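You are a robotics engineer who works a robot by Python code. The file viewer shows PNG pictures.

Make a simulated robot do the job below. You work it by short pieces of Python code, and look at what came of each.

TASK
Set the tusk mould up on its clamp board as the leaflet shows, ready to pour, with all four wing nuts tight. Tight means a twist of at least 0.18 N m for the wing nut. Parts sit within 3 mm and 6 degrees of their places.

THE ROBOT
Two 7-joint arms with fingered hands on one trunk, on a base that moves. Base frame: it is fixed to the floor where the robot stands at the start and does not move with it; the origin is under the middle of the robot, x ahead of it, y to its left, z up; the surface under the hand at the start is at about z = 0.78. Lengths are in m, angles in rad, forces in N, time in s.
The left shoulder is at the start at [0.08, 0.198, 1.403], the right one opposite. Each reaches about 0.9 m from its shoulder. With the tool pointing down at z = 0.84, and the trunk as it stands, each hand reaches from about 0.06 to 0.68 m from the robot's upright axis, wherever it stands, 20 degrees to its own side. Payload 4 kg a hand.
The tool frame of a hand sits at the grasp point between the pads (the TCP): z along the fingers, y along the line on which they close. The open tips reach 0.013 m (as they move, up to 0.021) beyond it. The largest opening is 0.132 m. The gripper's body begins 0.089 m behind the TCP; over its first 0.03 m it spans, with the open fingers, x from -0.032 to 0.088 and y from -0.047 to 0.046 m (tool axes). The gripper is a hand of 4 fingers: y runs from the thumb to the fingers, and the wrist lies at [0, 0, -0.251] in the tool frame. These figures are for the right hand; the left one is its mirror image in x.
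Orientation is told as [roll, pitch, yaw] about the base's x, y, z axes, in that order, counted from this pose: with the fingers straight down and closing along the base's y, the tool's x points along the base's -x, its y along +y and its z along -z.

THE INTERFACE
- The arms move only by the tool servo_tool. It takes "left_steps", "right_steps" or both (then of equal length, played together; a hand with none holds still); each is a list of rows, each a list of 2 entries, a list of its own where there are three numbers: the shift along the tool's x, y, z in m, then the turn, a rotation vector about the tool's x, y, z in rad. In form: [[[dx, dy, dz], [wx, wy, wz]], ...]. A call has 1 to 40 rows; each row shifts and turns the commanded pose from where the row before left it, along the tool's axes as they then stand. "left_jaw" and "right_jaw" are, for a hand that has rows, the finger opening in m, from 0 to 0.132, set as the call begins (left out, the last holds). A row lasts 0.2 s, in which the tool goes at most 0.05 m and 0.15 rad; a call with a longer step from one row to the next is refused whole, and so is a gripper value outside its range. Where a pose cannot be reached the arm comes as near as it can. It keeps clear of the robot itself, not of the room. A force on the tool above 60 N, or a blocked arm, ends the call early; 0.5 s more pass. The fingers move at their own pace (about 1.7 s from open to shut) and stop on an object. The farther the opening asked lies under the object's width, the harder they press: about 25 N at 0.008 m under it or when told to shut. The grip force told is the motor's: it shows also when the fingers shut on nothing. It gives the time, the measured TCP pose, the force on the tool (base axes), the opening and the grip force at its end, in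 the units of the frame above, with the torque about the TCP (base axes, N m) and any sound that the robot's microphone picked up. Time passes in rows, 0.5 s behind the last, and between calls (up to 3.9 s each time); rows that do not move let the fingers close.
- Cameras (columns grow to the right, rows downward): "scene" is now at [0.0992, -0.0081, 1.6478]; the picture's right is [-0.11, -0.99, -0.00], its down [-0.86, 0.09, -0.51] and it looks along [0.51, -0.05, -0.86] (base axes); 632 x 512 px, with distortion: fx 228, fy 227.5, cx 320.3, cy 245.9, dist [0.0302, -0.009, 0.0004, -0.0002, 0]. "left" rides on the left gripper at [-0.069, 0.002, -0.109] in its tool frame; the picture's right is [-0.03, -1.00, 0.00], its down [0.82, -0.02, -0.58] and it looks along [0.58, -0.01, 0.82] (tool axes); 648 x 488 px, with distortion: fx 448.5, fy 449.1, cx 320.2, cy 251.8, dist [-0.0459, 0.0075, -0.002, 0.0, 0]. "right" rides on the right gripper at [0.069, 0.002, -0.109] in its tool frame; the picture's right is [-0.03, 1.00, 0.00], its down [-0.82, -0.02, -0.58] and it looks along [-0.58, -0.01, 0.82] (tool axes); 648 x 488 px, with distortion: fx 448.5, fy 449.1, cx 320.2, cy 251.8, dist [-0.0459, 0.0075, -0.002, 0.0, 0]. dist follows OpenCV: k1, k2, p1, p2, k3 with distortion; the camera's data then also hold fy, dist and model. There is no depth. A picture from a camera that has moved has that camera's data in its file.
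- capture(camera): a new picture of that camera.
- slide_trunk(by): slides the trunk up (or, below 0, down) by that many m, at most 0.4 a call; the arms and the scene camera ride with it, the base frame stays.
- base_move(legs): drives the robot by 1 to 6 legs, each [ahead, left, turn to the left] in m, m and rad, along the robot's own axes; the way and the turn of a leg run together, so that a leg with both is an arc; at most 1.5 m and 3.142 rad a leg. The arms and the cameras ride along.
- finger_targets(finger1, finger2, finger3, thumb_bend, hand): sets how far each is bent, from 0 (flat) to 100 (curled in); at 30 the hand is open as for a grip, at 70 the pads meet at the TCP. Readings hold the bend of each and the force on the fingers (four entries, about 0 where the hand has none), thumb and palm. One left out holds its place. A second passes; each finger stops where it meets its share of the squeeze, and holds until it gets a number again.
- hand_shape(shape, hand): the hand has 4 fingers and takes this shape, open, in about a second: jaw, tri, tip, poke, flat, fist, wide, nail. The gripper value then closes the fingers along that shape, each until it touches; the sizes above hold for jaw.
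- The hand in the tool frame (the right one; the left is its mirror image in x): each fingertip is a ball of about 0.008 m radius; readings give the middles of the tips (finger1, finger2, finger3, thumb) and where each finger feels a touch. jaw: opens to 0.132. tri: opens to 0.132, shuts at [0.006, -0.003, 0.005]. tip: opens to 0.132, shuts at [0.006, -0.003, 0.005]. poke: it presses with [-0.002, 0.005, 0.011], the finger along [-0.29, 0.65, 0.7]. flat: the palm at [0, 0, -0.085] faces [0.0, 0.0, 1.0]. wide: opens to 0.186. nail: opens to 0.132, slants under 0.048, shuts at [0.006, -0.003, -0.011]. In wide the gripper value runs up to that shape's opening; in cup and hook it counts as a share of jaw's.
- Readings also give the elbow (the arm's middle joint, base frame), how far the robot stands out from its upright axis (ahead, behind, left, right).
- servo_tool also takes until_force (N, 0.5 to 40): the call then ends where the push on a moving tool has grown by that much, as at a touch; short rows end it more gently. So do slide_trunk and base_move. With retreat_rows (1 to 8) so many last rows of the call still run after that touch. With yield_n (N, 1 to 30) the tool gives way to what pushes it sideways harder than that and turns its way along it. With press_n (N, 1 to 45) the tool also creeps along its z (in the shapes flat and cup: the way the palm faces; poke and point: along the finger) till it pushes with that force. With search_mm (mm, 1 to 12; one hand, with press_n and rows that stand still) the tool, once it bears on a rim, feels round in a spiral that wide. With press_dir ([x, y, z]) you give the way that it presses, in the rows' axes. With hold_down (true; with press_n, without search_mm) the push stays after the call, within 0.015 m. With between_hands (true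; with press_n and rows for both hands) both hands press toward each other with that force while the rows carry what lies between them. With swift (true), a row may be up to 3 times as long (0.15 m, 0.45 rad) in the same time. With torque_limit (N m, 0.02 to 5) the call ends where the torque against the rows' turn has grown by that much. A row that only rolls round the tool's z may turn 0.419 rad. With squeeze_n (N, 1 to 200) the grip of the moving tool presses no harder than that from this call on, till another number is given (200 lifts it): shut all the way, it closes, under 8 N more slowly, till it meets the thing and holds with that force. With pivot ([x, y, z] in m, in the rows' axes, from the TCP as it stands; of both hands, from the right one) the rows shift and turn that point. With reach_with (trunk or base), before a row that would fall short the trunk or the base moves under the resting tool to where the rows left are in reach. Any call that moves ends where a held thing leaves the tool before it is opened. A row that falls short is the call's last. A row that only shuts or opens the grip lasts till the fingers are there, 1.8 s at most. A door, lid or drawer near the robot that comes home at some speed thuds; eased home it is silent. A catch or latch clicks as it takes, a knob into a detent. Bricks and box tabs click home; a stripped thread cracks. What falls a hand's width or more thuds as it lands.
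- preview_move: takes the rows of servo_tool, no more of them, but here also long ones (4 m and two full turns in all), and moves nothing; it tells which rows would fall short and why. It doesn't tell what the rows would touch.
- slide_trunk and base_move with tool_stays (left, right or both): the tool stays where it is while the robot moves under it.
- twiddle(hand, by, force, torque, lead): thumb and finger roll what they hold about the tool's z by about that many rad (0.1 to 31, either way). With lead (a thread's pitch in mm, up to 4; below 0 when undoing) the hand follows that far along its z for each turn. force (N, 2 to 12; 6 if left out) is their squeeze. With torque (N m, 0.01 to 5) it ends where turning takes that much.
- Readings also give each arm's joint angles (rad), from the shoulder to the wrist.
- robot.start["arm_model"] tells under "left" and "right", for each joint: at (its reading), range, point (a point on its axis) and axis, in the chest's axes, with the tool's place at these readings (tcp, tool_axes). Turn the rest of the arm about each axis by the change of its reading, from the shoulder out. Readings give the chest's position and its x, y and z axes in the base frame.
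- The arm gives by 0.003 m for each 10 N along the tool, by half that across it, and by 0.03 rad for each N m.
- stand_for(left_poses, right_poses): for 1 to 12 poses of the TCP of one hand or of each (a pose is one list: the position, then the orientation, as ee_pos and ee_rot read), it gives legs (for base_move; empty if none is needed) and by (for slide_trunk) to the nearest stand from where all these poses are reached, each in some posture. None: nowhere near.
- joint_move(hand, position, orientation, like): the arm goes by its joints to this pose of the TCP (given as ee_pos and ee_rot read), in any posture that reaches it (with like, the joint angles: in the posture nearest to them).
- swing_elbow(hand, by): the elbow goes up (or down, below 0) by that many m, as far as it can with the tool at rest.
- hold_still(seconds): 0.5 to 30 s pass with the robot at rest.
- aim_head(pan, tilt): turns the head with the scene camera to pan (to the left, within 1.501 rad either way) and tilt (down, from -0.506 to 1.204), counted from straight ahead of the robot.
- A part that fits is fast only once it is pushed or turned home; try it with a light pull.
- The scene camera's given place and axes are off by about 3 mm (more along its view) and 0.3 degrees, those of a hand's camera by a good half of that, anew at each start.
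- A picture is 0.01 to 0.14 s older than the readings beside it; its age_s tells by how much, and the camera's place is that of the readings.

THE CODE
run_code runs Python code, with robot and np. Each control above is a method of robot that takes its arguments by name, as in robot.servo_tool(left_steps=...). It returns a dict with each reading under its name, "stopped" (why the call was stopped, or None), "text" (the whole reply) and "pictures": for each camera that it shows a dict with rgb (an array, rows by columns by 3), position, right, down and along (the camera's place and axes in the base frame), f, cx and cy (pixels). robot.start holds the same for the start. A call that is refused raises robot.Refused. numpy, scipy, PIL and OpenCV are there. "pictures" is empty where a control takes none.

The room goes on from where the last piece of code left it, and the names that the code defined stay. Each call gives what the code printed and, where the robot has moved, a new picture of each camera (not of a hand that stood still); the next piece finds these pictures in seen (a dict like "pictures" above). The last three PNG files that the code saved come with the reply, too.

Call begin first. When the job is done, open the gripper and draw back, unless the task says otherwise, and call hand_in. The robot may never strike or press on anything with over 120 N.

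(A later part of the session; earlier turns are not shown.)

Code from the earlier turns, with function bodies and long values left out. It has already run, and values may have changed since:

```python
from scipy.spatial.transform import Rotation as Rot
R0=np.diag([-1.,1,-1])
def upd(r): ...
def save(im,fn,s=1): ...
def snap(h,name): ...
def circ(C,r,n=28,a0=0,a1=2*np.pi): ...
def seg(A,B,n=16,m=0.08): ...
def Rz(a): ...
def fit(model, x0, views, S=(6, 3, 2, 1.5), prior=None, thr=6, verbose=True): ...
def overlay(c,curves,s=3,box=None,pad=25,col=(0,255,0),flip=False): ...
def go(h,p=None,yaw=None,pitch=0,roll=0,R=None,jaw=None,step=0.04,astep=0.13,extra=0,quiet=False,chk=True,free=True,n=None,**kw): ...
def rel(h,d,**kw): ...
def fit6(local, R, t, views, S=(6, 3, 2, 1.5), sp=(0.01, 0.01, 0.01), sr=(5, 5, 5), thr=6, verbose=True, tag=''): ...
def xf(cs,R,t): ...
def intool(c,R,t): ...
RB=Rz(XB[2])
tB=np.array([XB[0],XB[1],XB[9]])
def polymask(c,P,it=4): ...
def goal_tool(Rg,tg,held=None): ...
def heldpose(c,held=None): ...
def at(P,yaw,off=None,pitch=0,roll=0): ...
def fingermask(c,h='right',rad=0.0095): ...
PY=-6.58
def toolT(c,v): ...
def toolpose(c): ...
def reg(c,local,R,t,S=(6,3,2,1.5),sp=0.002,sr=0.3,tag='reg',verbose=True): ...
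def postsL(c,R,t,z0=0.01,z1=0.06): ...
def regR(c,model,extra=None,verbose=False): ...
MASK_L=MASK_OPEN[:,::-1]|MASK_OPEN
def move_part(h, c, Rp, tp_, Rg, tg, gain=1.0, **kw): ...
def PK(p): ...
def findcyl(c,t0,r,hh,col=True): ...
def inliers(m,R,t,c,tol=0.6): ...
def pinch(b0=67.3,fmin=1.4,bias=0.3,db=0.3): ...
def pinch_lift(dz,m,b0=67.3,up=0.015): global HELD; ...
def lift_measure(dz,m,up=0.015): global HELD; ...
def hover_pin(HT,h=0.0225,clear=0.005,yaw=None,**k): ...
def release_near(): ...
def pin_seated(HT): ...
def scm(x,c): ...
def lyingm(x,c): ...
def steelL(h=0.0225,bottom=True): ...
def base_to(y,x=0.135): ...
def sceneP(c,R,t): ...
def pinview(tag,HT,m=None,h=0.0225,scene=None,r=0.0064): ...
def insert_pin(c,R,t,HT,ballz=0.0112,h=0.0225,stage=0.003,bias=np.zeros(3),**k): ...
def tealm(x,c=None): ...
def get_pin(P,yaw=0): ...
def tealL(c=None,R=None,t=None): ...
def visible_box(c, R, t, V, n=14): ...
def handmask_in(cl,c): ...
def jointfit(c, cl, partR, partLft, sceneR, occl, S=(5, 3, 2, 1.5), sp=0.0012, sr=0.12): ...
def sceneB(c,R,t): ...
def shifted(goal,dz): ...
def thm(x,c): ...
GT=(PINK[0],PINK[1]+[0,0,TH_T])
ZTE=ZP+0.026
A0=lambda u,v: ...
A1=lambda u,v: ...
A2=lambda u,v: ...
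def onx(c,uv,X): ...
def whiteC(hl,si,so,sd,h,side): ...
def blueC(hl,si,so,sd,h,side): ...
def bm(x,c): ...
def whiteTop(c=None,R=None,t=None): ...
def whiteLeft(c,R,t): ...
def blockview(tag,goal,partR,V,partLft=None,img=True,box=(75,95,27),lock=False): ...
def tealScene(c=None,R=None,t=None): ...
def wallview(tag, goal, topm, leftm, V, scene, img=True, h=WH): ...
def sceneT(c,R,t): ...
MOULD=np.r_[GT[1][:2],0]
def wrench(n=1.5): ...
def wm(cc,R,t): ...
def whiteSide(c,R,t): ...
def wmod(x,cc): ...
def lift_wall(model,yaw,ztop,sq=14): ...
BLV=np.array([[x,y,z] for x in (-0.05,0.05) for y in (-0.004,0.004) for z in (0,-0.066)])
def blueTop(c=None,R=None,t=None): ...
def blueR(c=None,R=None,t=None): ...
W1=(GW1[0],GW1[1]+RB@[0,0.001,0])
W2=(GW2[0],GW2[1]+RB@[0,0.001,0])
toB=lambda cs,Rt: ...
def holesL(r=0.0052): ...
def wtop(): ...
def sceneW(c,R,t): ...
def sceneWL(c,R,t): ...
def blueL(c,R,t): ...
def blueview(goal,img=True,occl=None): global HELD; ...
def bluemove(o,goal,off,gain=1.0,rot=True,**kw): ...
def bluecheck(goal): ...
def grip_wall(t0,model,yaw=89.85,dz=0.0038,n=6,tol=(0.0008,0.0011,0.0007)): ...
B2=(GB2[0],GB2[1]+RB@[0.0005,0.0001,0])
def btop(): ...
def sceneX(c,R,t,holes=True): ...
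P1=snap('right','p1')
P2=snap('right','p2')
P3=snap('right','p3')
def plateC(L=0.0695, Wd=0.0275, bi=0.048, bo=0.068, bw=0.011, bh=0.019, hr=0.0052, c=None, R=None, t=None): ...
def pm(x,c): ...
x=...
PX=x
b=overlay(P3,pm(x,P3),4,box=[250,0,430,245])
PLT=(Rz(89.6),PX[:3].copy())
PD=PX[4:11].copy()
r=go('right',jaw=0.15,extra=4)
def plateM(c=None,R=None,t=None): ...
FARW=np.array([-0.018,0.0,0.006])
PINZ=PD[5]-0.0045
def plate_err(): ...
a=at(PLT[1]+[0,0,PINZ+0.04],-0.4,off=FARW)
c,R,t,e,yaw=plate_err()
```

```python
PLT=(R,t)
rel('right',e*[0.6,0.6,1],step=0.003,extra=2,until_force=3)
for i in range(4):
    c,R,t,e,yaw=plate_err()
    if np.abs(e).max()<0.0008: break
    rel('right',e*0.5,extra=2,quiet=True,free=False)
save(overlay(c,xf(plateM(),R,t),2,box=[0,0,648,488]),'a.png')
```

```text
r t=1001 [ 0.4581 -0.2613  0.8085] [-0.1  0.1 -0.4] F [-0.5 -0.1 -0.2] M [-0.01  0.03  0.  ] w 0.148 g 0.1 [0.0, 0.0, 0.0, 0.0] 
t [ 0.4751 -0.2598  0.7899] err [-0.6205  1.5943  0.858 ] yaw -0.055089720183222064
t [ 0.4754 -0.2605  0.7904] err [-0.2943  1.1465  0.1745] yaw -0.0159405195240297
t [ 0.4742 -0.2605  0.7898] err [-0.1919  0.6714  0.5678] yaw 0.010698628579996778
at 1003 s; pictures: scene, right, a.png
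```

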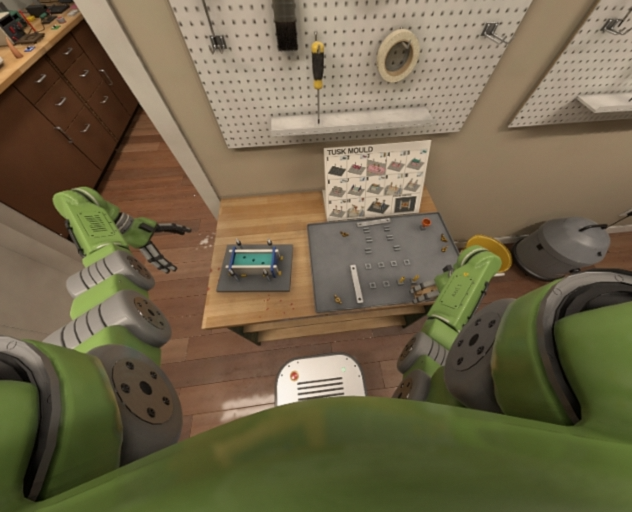

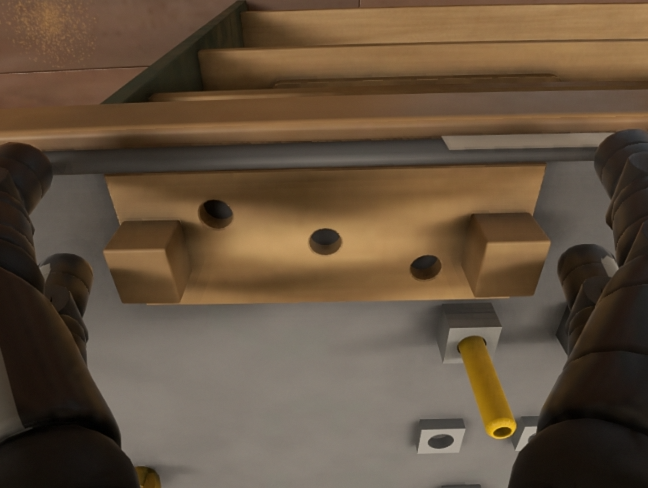

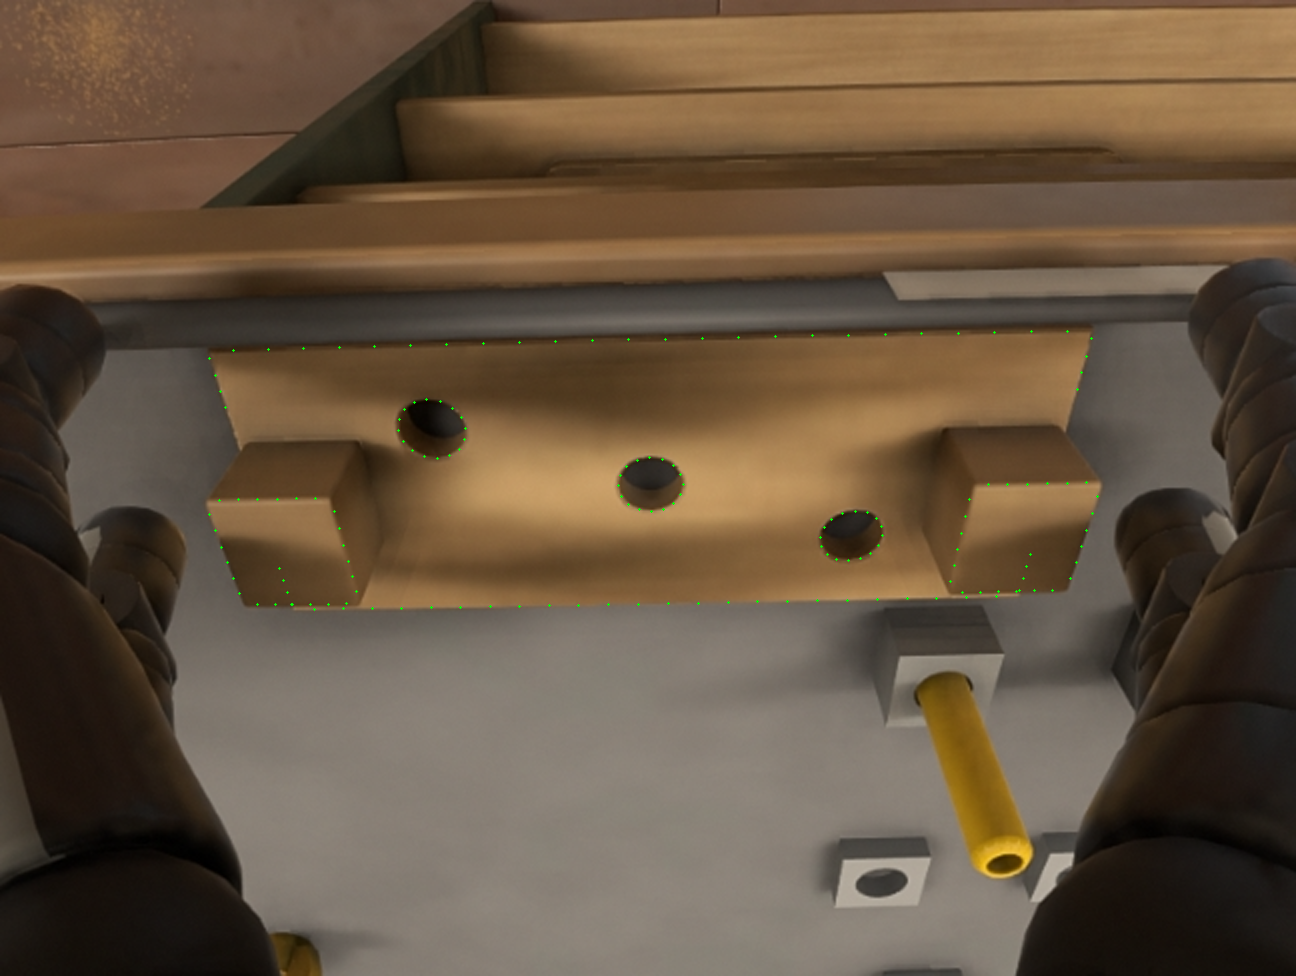

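```python
r=go('right',jaw=0.129,extra=7,squeeze_n=7,free=False);print(r['right_fingertips'])
c,R,t,e,yaw=plate_err()
save(overlay(c,xf(plateM(),R,t),2,box=[0,0,648,488]),'a.png')
```

```text
r t=1005 [ 0.4581 -0.2599  0.8091] [ 0.   0.1 -0.4] F [1.1 0.4 1. ] M [ 0.01 -0.01  0.04] w 0.1282 g 0.2 [0.1, 5.3, 5.0, 0.1] 
[[0.0182, 0.0721, 0.0052], [-0.0188, 0.0743, 0.0039], [-0.0185, -0.0753, 0.004], [0.02, -0.0722, 0.0055]]
t [ 0.4744 -0.2614  0.7896] err [-0.0658 -0.1525  0.3955] yaw -0.08300746561521309
at 1005 s; pictures: scene, right, a.png
```

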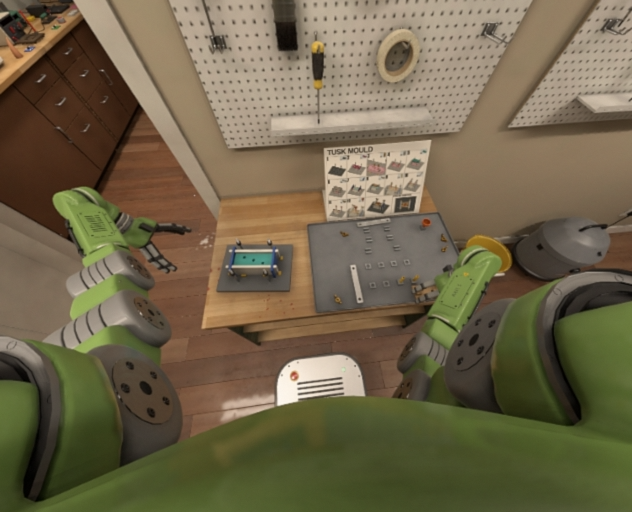

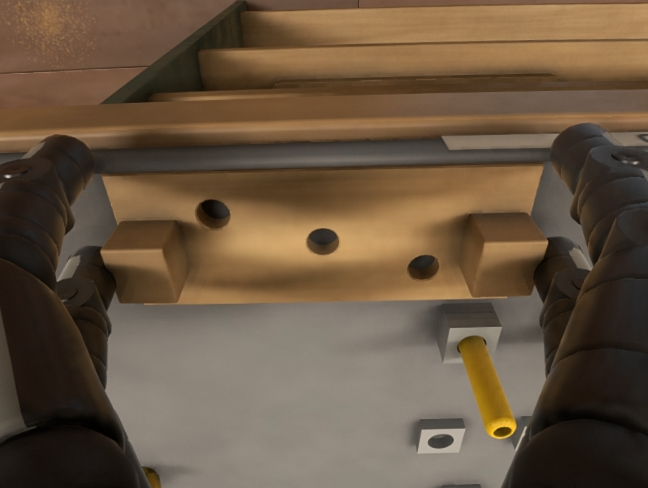

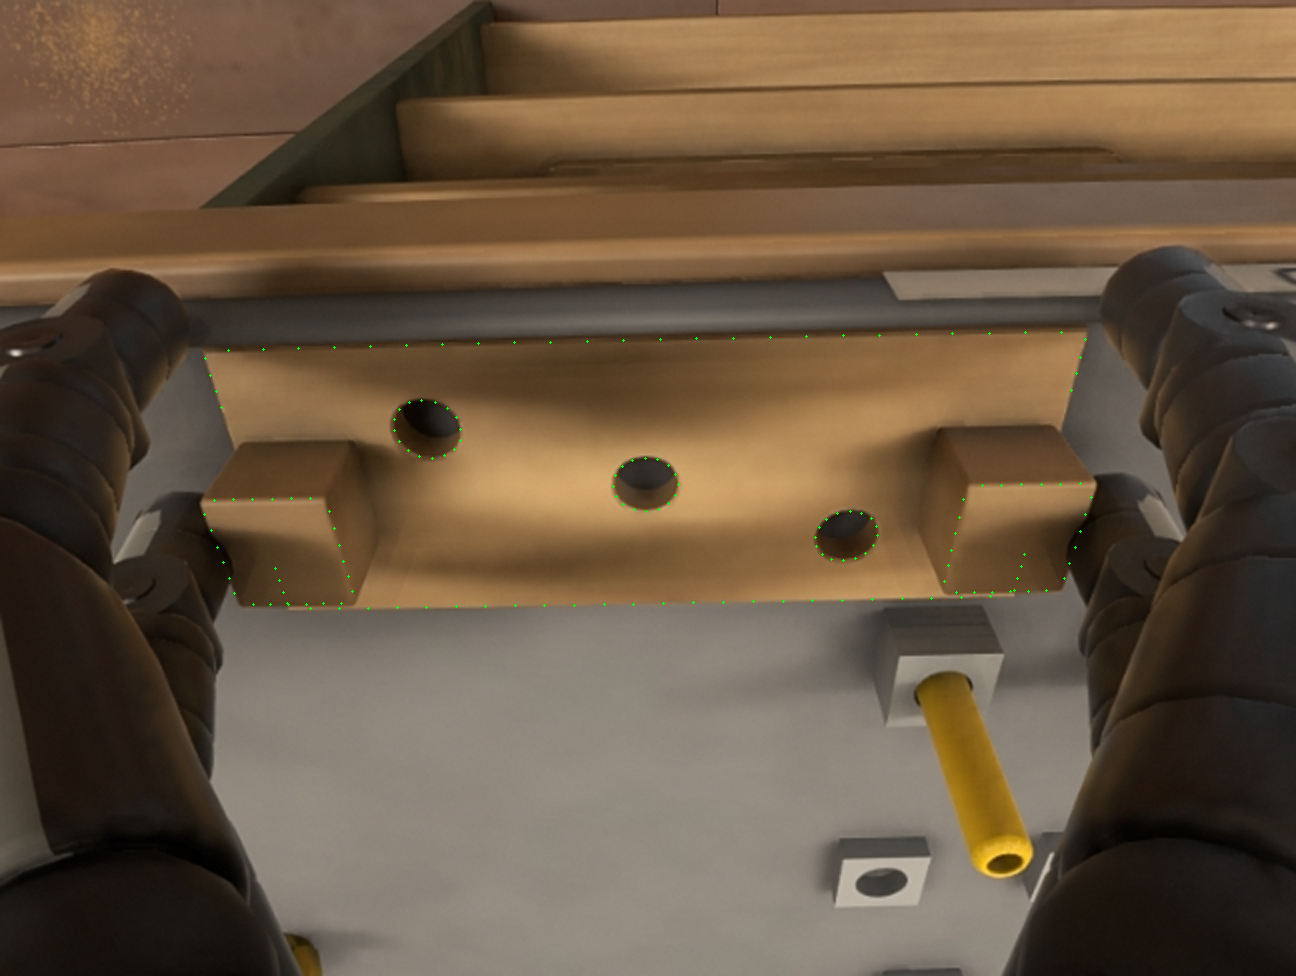

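```python
HELD=intool(c,R,t)
def plate_held(S=(5,3,2),verbose=True):
    global HELD
    c=snap('right','pl');c['mask']=fingermask(c)
    R,t=fit6(plateM,*heldpose(c),[c],S=S,sp=(0.002,0.002,0.002),sr=(3,3,3),thr=4,verbose=verbose);HELD=intool(c,R,t);print('held',HELD[1]*1000);return c,R,t
rel('right',[0.001,0,0.012],step=0.003,extra=2,until_force=4);c,R,t=plate_held()
assert t[2]>0.798
rel('right',[0,0,0.06],step=0.01,extra=2,until_force=4);c,R,t=plate_held()
save(overlay(c,xf(plateM(),R,t),2,box=[0,0,648,488]),'a.png')
```

```text
r t=1007 [ 0.4579 -0.2615  0.82  ] [-0.1  0.1 -0.4] F [ 0.6  0.8 -0.1] M [ 0.03  0.04 -0.07] w 0.1285 g 0.1 [0.0, 8.0, 8.0, 0.0] 
 t [ 0.4741 -0.2603  0.8028] rpy [-0.52 -0.3  89.66] n 137 inl 100 med 0.28
held [-17.5117   0.2716  19.0426]
r t=1010 [ 0.4565 -0.2608  0.8816] [-0.1  0.1 -0.4] F [-0.1 -0.  -0.6] M [0.01 0.01 0.  ] w 0.1283 g 0.1 [0.1, 12.2, 12.2, 0.0] 
 t [ 0.4751 -0.2605  0.8614] rpy [-0.45 -0.05 89.54] n 134 inl 94 med 0.26
held [-17.4431   0.1463  18.9537]
at 1010 s; pictures: scene, right, a.png
```

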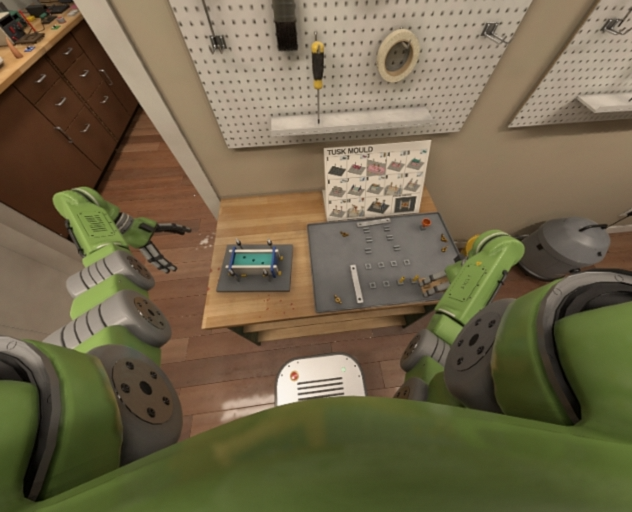

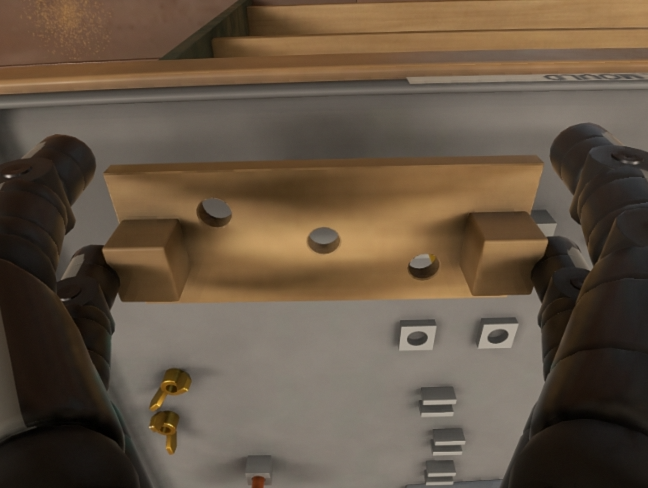

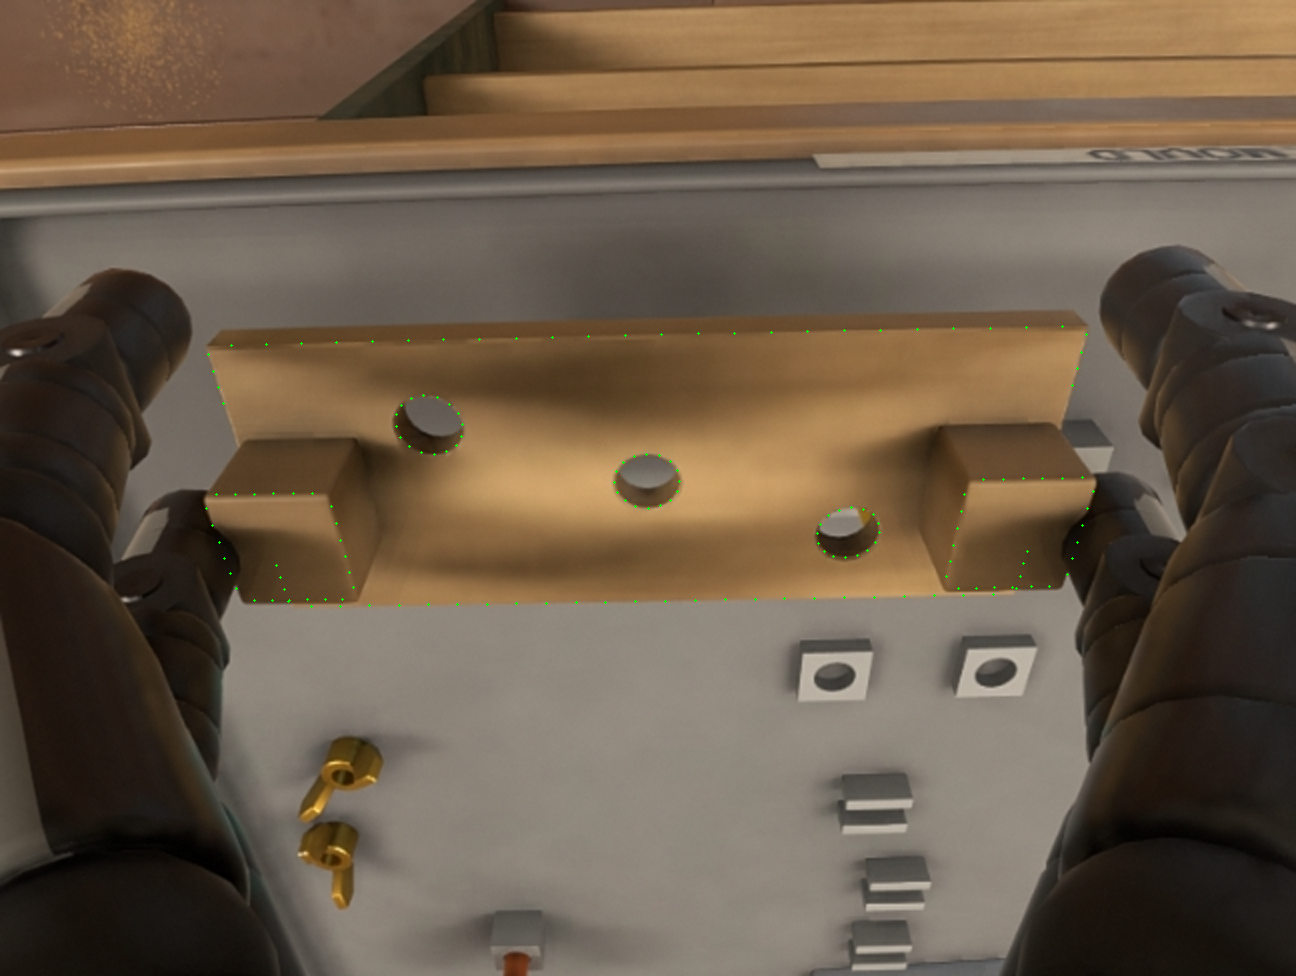

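```python
GP=(GT[0],np.r_[MOULD[:2],ZTE+0.006]+RB@[0,0.0003,0])
rel('right',[0.03,0,0.08],step=0.02,quiet=True)
go('right',[0.60,-0.03,0.965],PY,step=0.02,quiet=True)
base_to(0.44)
Rt,tt=goal_tool(GP[0],GP[1]+[0,0,0.075]);go('right',tt,R=Rt,step=0.02,extra=2)
PLV=np.array([[x,y,z] for x in (-0.0695,0.0695) for y in (-0.0275,0.0275) for z in (0,-0.006)]+[[x,y,0.0175] for x in (-0.068,0.068) for y in (-0.011,0.011)])
def sceneX2(c,R,t): return sceneX(c,R,t,holes=False)+postsL(c,R,t,0.012,0.06)
def plateview(img=True):
    global HELD
    c=snap('right','pl');c['mask']=fingermask(c)
    R,t=fit6(plateM,*heldpose(c),[c],S=(4,2),sp=(0.001,0.001,0.001),sr=(2,2,2),thr=4,verbose=False);hp=intool(c,R,t);HELD=hp
    c=regR(c,sceneX2,extra=polymask(c,PLV@R.T+t,3));R,t=heldpose(c,hp)
    cl=snap('left','L1');cl['mask']=MASK_L|polymask(cl,PLV@R.T+t,2)|handmask_in(cl,c);reg(cl,sceneXL,RB,tB,S=(8,4,2,1.5),sp=0.003,sr=0.4,verbose=False)
    cl['mask']=MASK_L|handmask_in(cl,c)|polymask(cl,BLV@B2[0].T+B2[1],1)
    Rl,tl=fit6(plateL,R,t,[cl],S=(4,3,2),sp=(0.001,0.0001,0.001),sr=(0.01,1,0.3),thr=4,verbose=False)
    f=lambda p:(RB.T@p*1000).round(1);g=lambda R:(RB.T@np.degrees(Rot.from_matrix(R@GP[0].T).as_rotvec())).round(2)
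    print('right',f(t-GP[1]),g(R),'| left',f(tl-GP[1]),g(Rl),'hp',(hp[1]*1000).round(1))
    if img:
        save(overlay(cl,xf(plateL(cl,Rl,tl),Rl,tl),5,pad=45,flip=True),'b.png')
        save(overlay(c,xf(sceneX2(c,RB,tB),RB,tB)+xf(plateM(),R,t),2.2,box=[0,0,648,420]),'a.png')
    return c,(R,t),(Rl,tl)
def plateL(c,R,t):
    L,Wd=PD[:2];return [seg([-L,s*Wd,0],[L,s*Wd,0],16,0.03) for s in (1,-1)]+[seg([L,k*Wd,z],[L,k*0.012,z],5,0.1) for k in (1,-1) for z in (0,-0.006)]+[seg([L,k*Wd,0],[L,k*Wd,-0.006],3,0.2) for k in (1,-1)]
def sceneXL(c,R,t):
    return sceneB(c,R,t)+toB([seg([0.0895,y,-0.003],[0.0895,y,-0.05],8) for y in (0.004,-0.004)],W1)+toB([seg([0.0895,y,-0.003],[0.0895,y,-0.05],8) for y in (0.004,-0.004)],W2)+toB([seg([s*0.05,0.004,-0.003],[s*0.05,0.004,-0.063],8) for s in (1,-1)]+[seg([-0.025,0.004,-0.066],[0.025,0.004,-0.066],8)],B2)
o=plateview()
```

```text
base (array([0.1361, 0.4438]), np.float64(-0.1509870831397569))  [0.6736 0.6174 0.9311]
r t=1027 [0.6311 0.3925 0.9467] [-0.3  0.5 -6.7] F [ 0.4 -0.3 -1.1] M [-0.02  0.01  0.02] w 0.1283 g 0.0 [0.1, 21.3, 21.2, 0.0] 
right [ 2.   4.3 71.6] [-0.79 -0.36 -0.44] | left [ 2.1  4.3 71.7] [-0.81 -0.14 -0.05] hp [-17.7   0.   19.7]
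at 1027 s; pictures: scene, right, left, b.png, a.png
```

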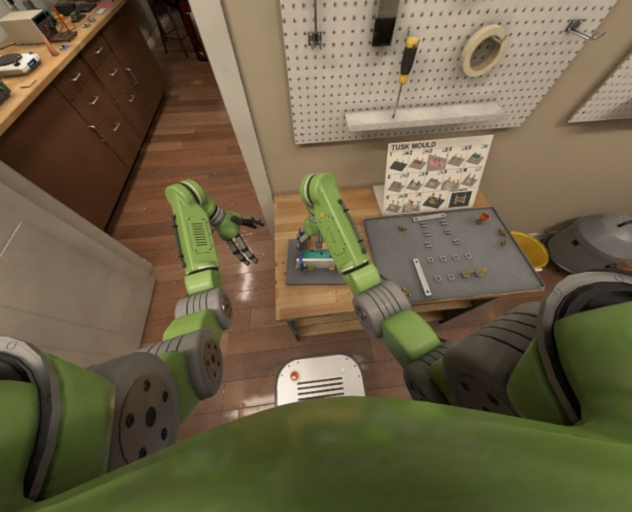

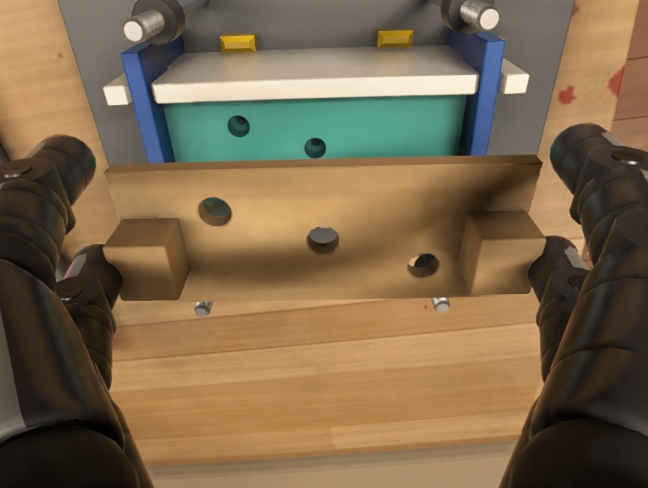

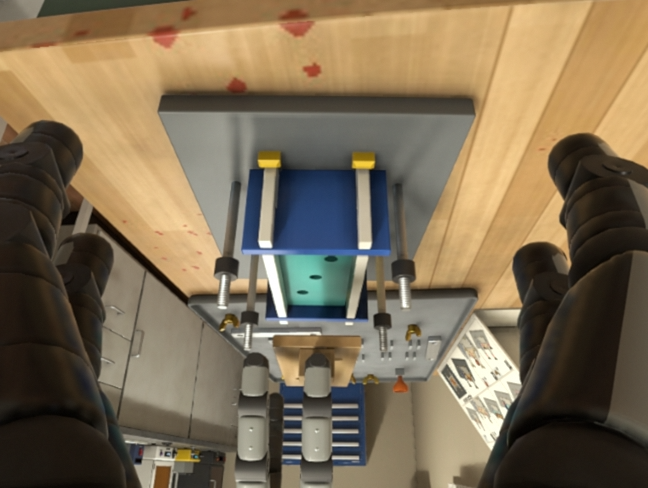

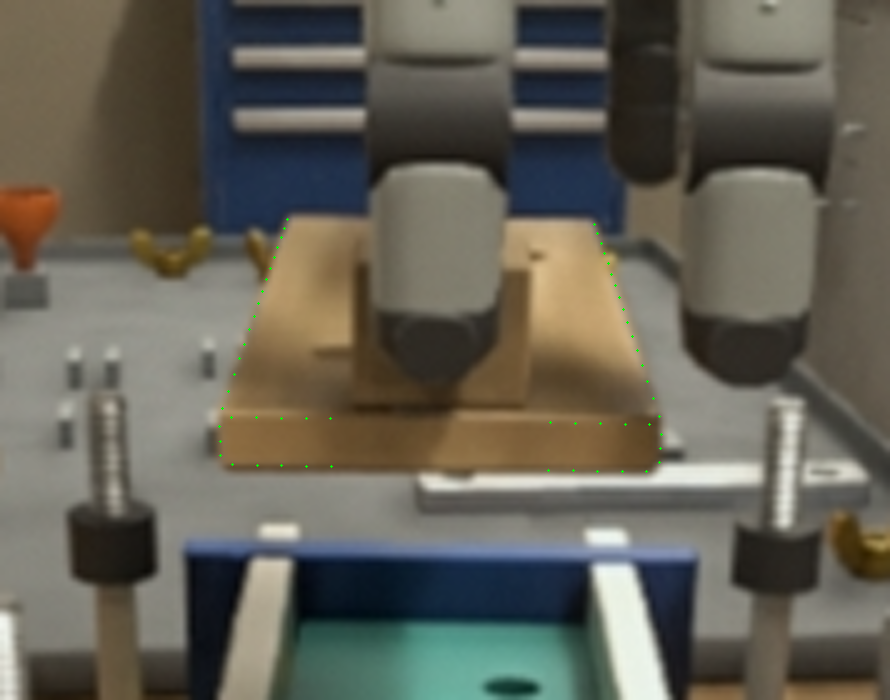

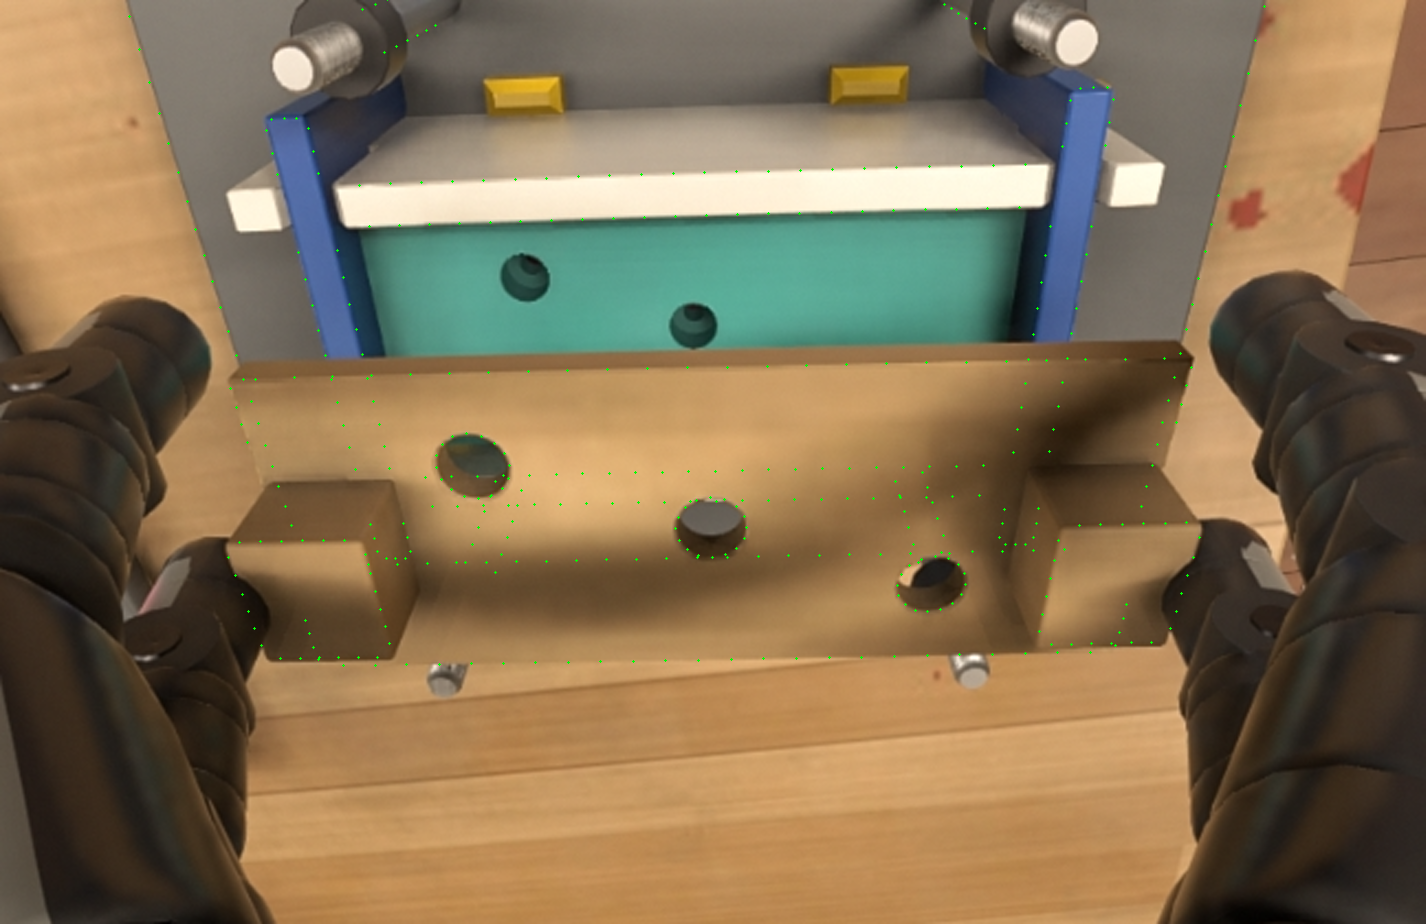

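```python
def platemove(o,dz,gain=1.0,rot=True,**kw):
    c,(R,t),(Rl,tl)=o;t=t+RB@((RB.T@(tl-t))*[0.5,0,0.5])
    Rg=Rot.from_rotvec(Rot.from_matrix(GP[0]@R.T).as_rotvec()*0.7).as_matrix()@R if rot else R
    tg=GP[1]+[0,0,dz];tg[:2]=t[:2]+gain*(tg-t)[:2]
    return move_part('right',c,R,t,Rg,tg,**kw)
platemove(o,0.04,gain=0.8,step=0.006,until_force=3,quiet=False);o=plateview(False)
platemove(o,0.021,gain=0.7,step=0.004,until_force=3,quiet=False);o=plateview()
```

```text
r t=1029 [0.6278 0.3878 0.9156] [ 0.5  0.7 -6.5] F [-0.5  0.3 -0.5] M [0.01 0.03 0.02] w 0.1283 g 0.0 [0.0, 21.2, 21.3, 0.0] 
right [-0.7 -0.6 40.9] [-0.18 -0.21 -0.29] | left [-0.8 -0.6 41.6] [-0.19 -0.14  0.04] hp [-17.7   0.   19.7]
r t=1031 [0.6273 0.3878 0.8939] [ 0.4  0.8 -6.2] F [-0.8  0.3 -1.1] M [0.03 0.02 0.03] w 0.1283 g 0.1 [0.1, 21.1, 21.3, 0.0] 
right [-0.6 -1.1 20.1] [0.33 0.21 0.24] | left [-0.7 -1.1 19.8] [0.29 0.62 0.52] hp [-17.6   0.   19.7]
at 1031 s; pictures: scene, right, b.png, a.png
```

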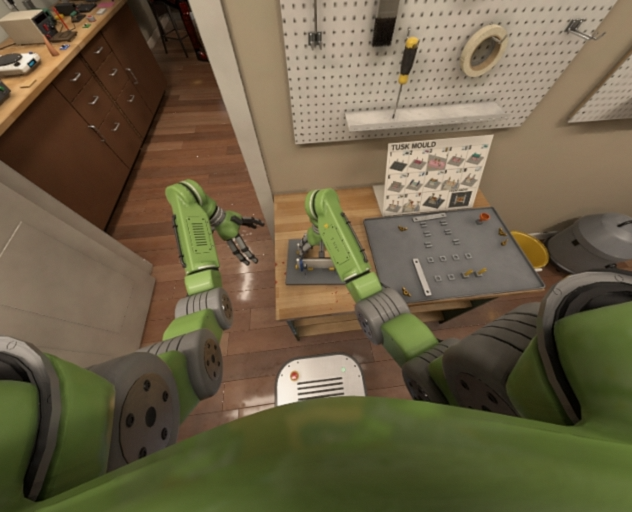

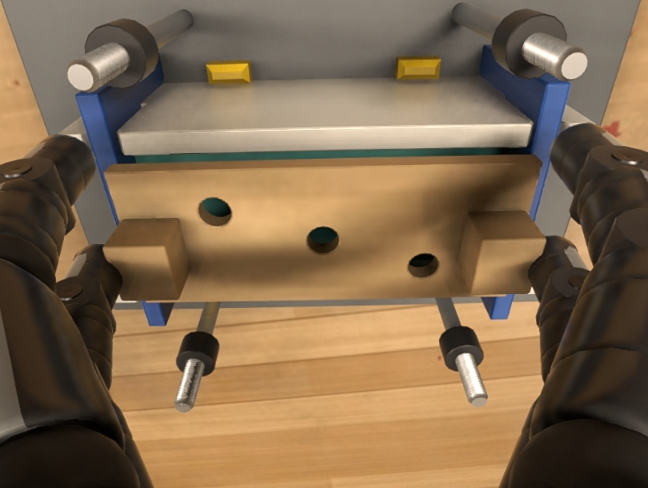

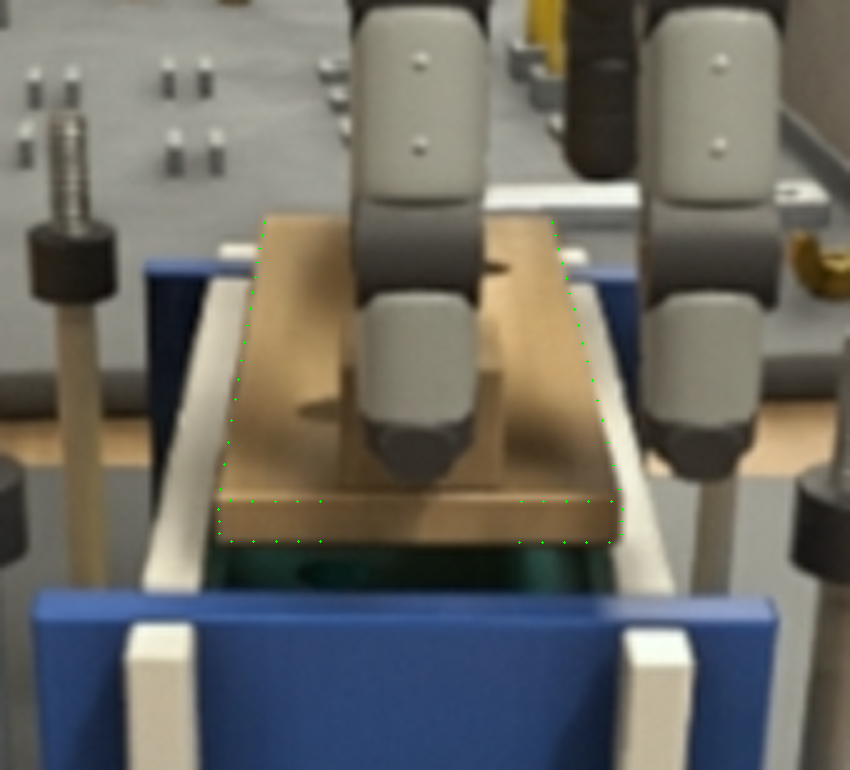

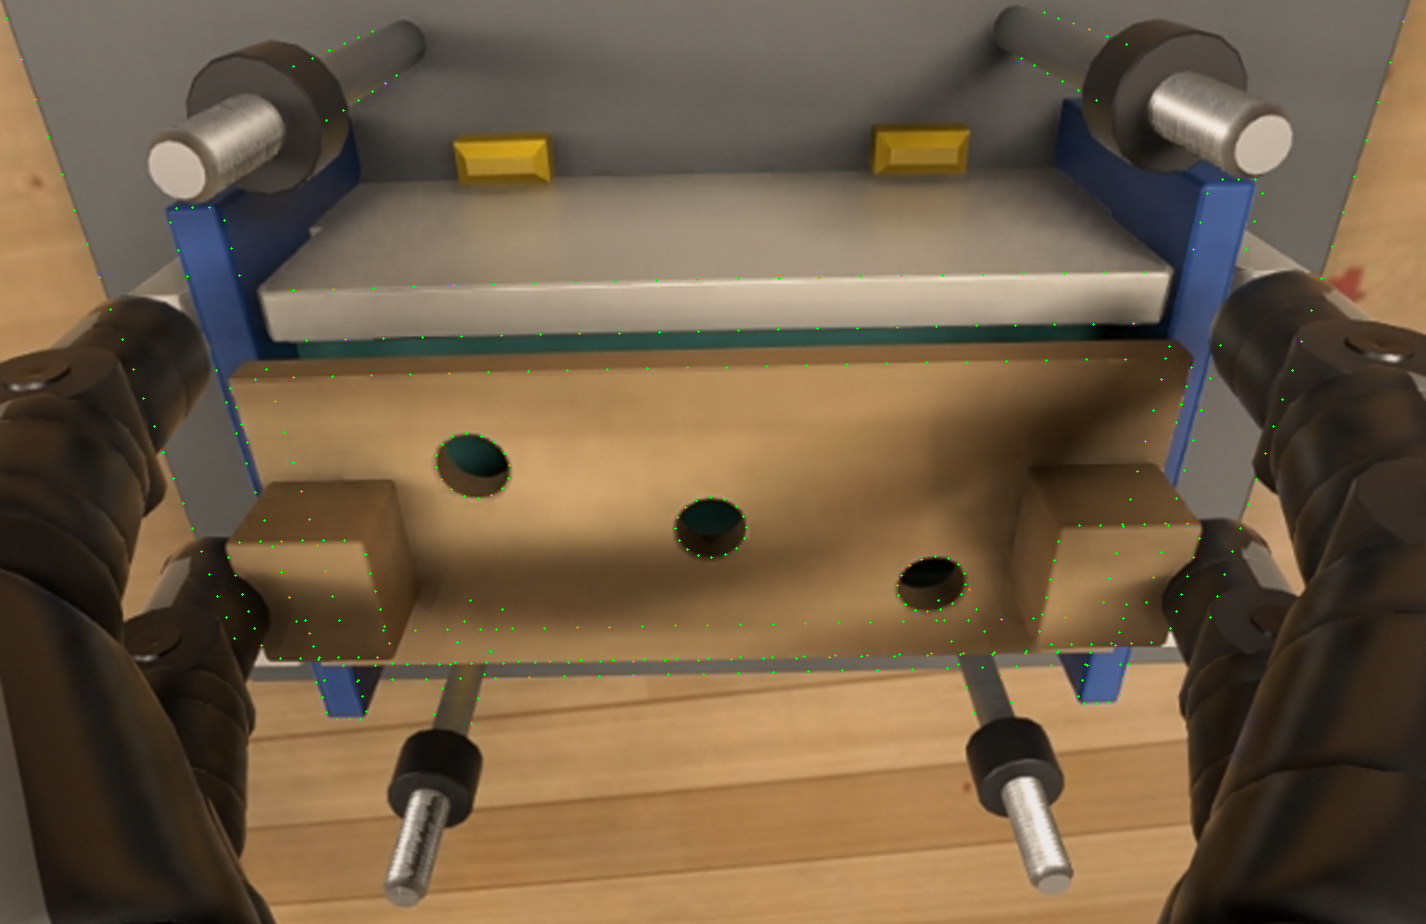

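```python
for i in range(4):
    platemove(o,0.0175,gain=0.6,rot=False,step=0.002,until_force=3,quiet=True,free=False);o=plateview(False)
    e=RB.T@((o[1][1]+o[2][1])/2-GP[1])
    if abs(e[0])<0.0005 and abs(e[1])<0.0004: break
r=rel('right',[0,0,-0.005],step=0.001,extra=2,until_force=3,chk=False,free=False);o=plateview()
```

```text
right [ 0.4 -0.9 17.8] [0.3  0.1  0.19] | left [ 0.3 -0.9 17.4] [0.23 0.71 0.51] hp [-17.6   0.   19.7]
right [ 0.4 -0.1 16.9] [0.33 0.26 0.17] | left [ 0.3 -0.1 16.6] [0.3  0.53 0.53] hp [-17.6   0.   19.7]
r t=1035 [0.6279 0.389  0.8875] [ 0.4  0.8 -6.2] F [ 0.2 -0.4  0.2] M [-0.01  0.02  0.  ] w 0.1283 g 0.1 [0.1, 21.2, 21.2, 0.0] 
right [-0.2  0.4 12.6] [0.53 0.17 0.3 ] | left [-0.5  0.4 12.2] [0.45 0.85 0.31] hp [-17.6   0.   19.7]
at 1035 s; pictures: scene, right, b.png, a.png
```

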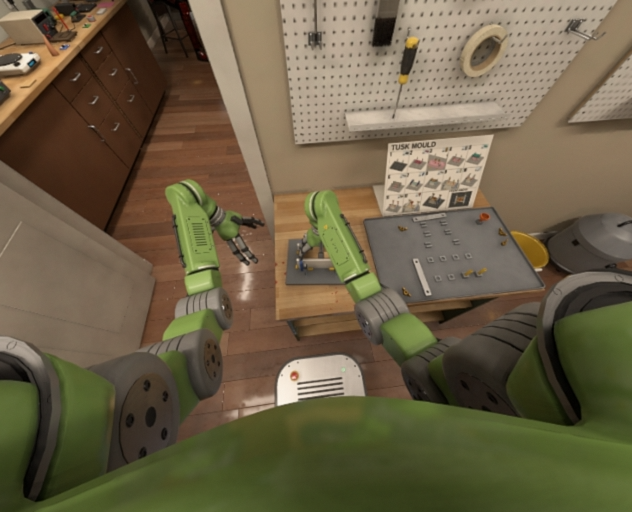

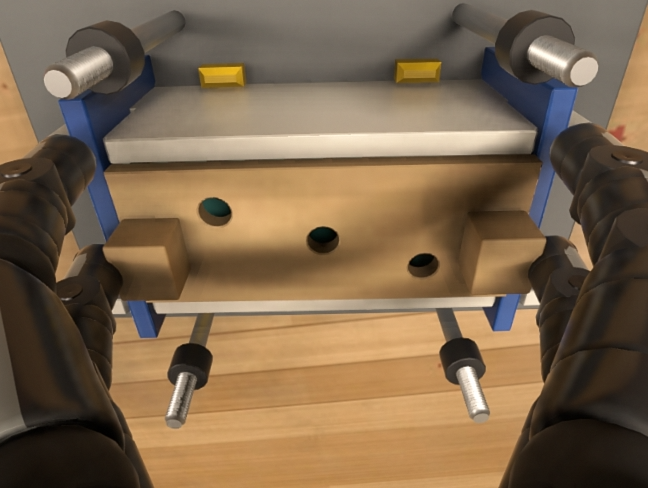

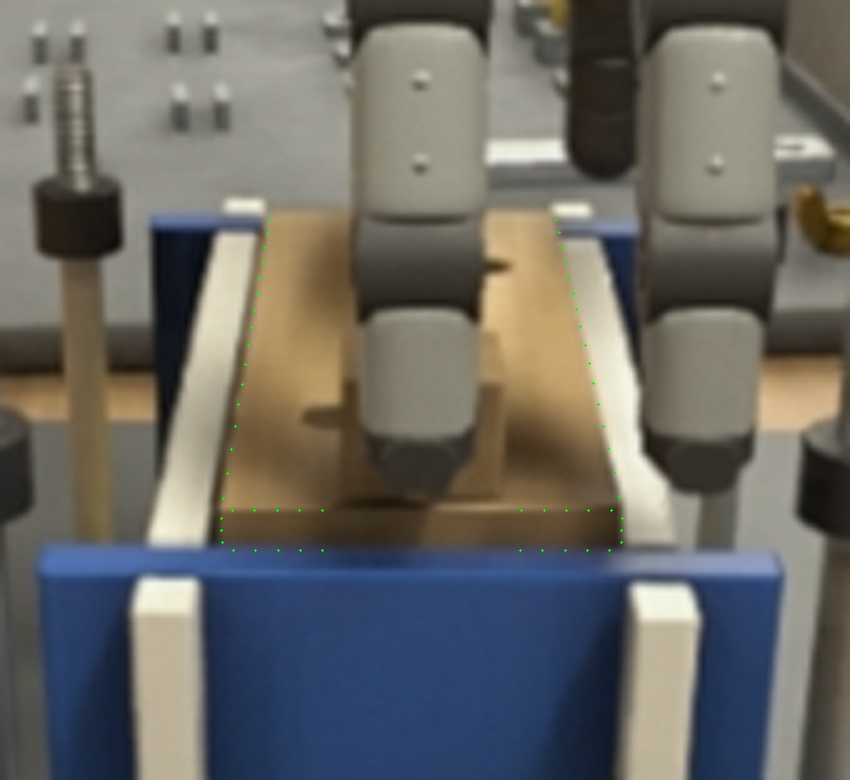

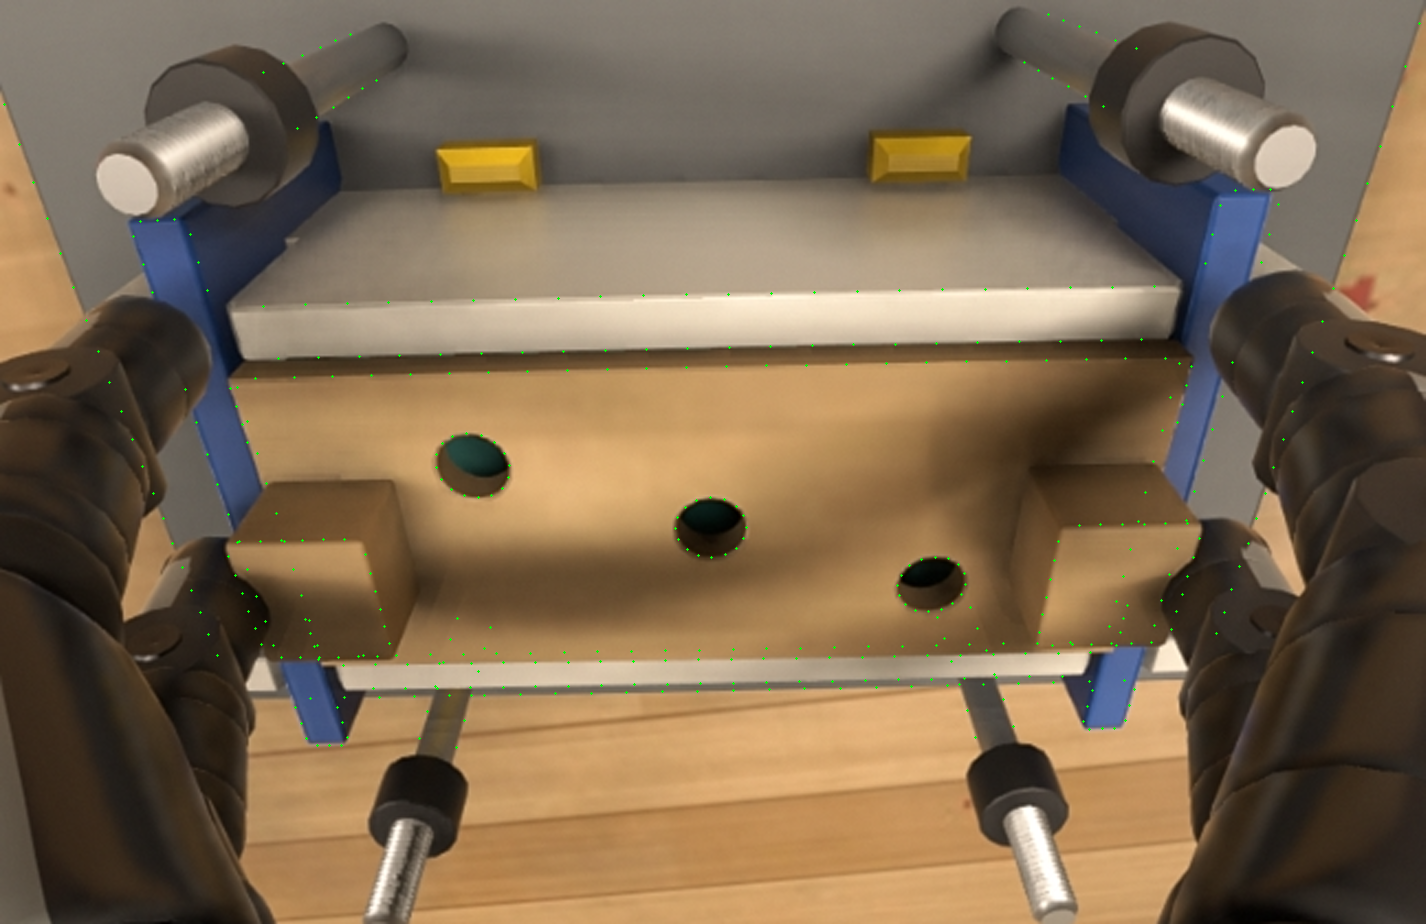

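```python
for dz in (0.003,0.003,0.002):
    r=rel('right',[0,0,-dz],step=0.001,extra=2,until_force=3,chk=False,free=False);o=plateview()
    if r['stopped']: break
```

```text
r t=1036 [0.6271 0.3905 0.8846] [ 0.4  0.8 -6.2] F [ 0.2 -0.6 -0.8] M [-0.    0.01  0.01] w 0.1283 g 0.1 [0.1, 21.1, 21.2, 0.0] 
right [-1.2  0.7  9.7] [ 0.37 -0.44  0.26] | left [-1.2  0.7  9.7] [0.25 0.69 0.32] hp [-17.7   0.   19.7]
r t=1037 [0.6271 0.3897 0.8809] [ 0.4  0.8 -6.2] F [-0.8 -0.3 -0.2] M [0.02 0.03 0.  ] w 0.1283 g 0.0 [0.1, 21.2, 21.1, 0.0] 
right [-0.3  0.8  6.1] [ 0.54 -0.12  0.34] | left [ 0.5  0.9 16.2] [0.52 0.01 0.27] hp [-17.5  -0.   19.7]
r t=1038 [0.629  0.3893 0.879 ] [ 0.4  0.8 -6.2] F [ 0.4  0.1 -0.4] M [0.01 0.   0.  ] w 0.1283 g 0.1 [0.0, 21.1, 21.2, 0.0] 
right [0.5 0.4 4.5] [ 0.33 -0.3   0.11] | left [ 0.4  0.4 15.1] [ 0.54 -2.22  0.18] hp [-17.4  -0.   19.7]
at 1038 s; pictures: scene, right, b.png, a.png
```

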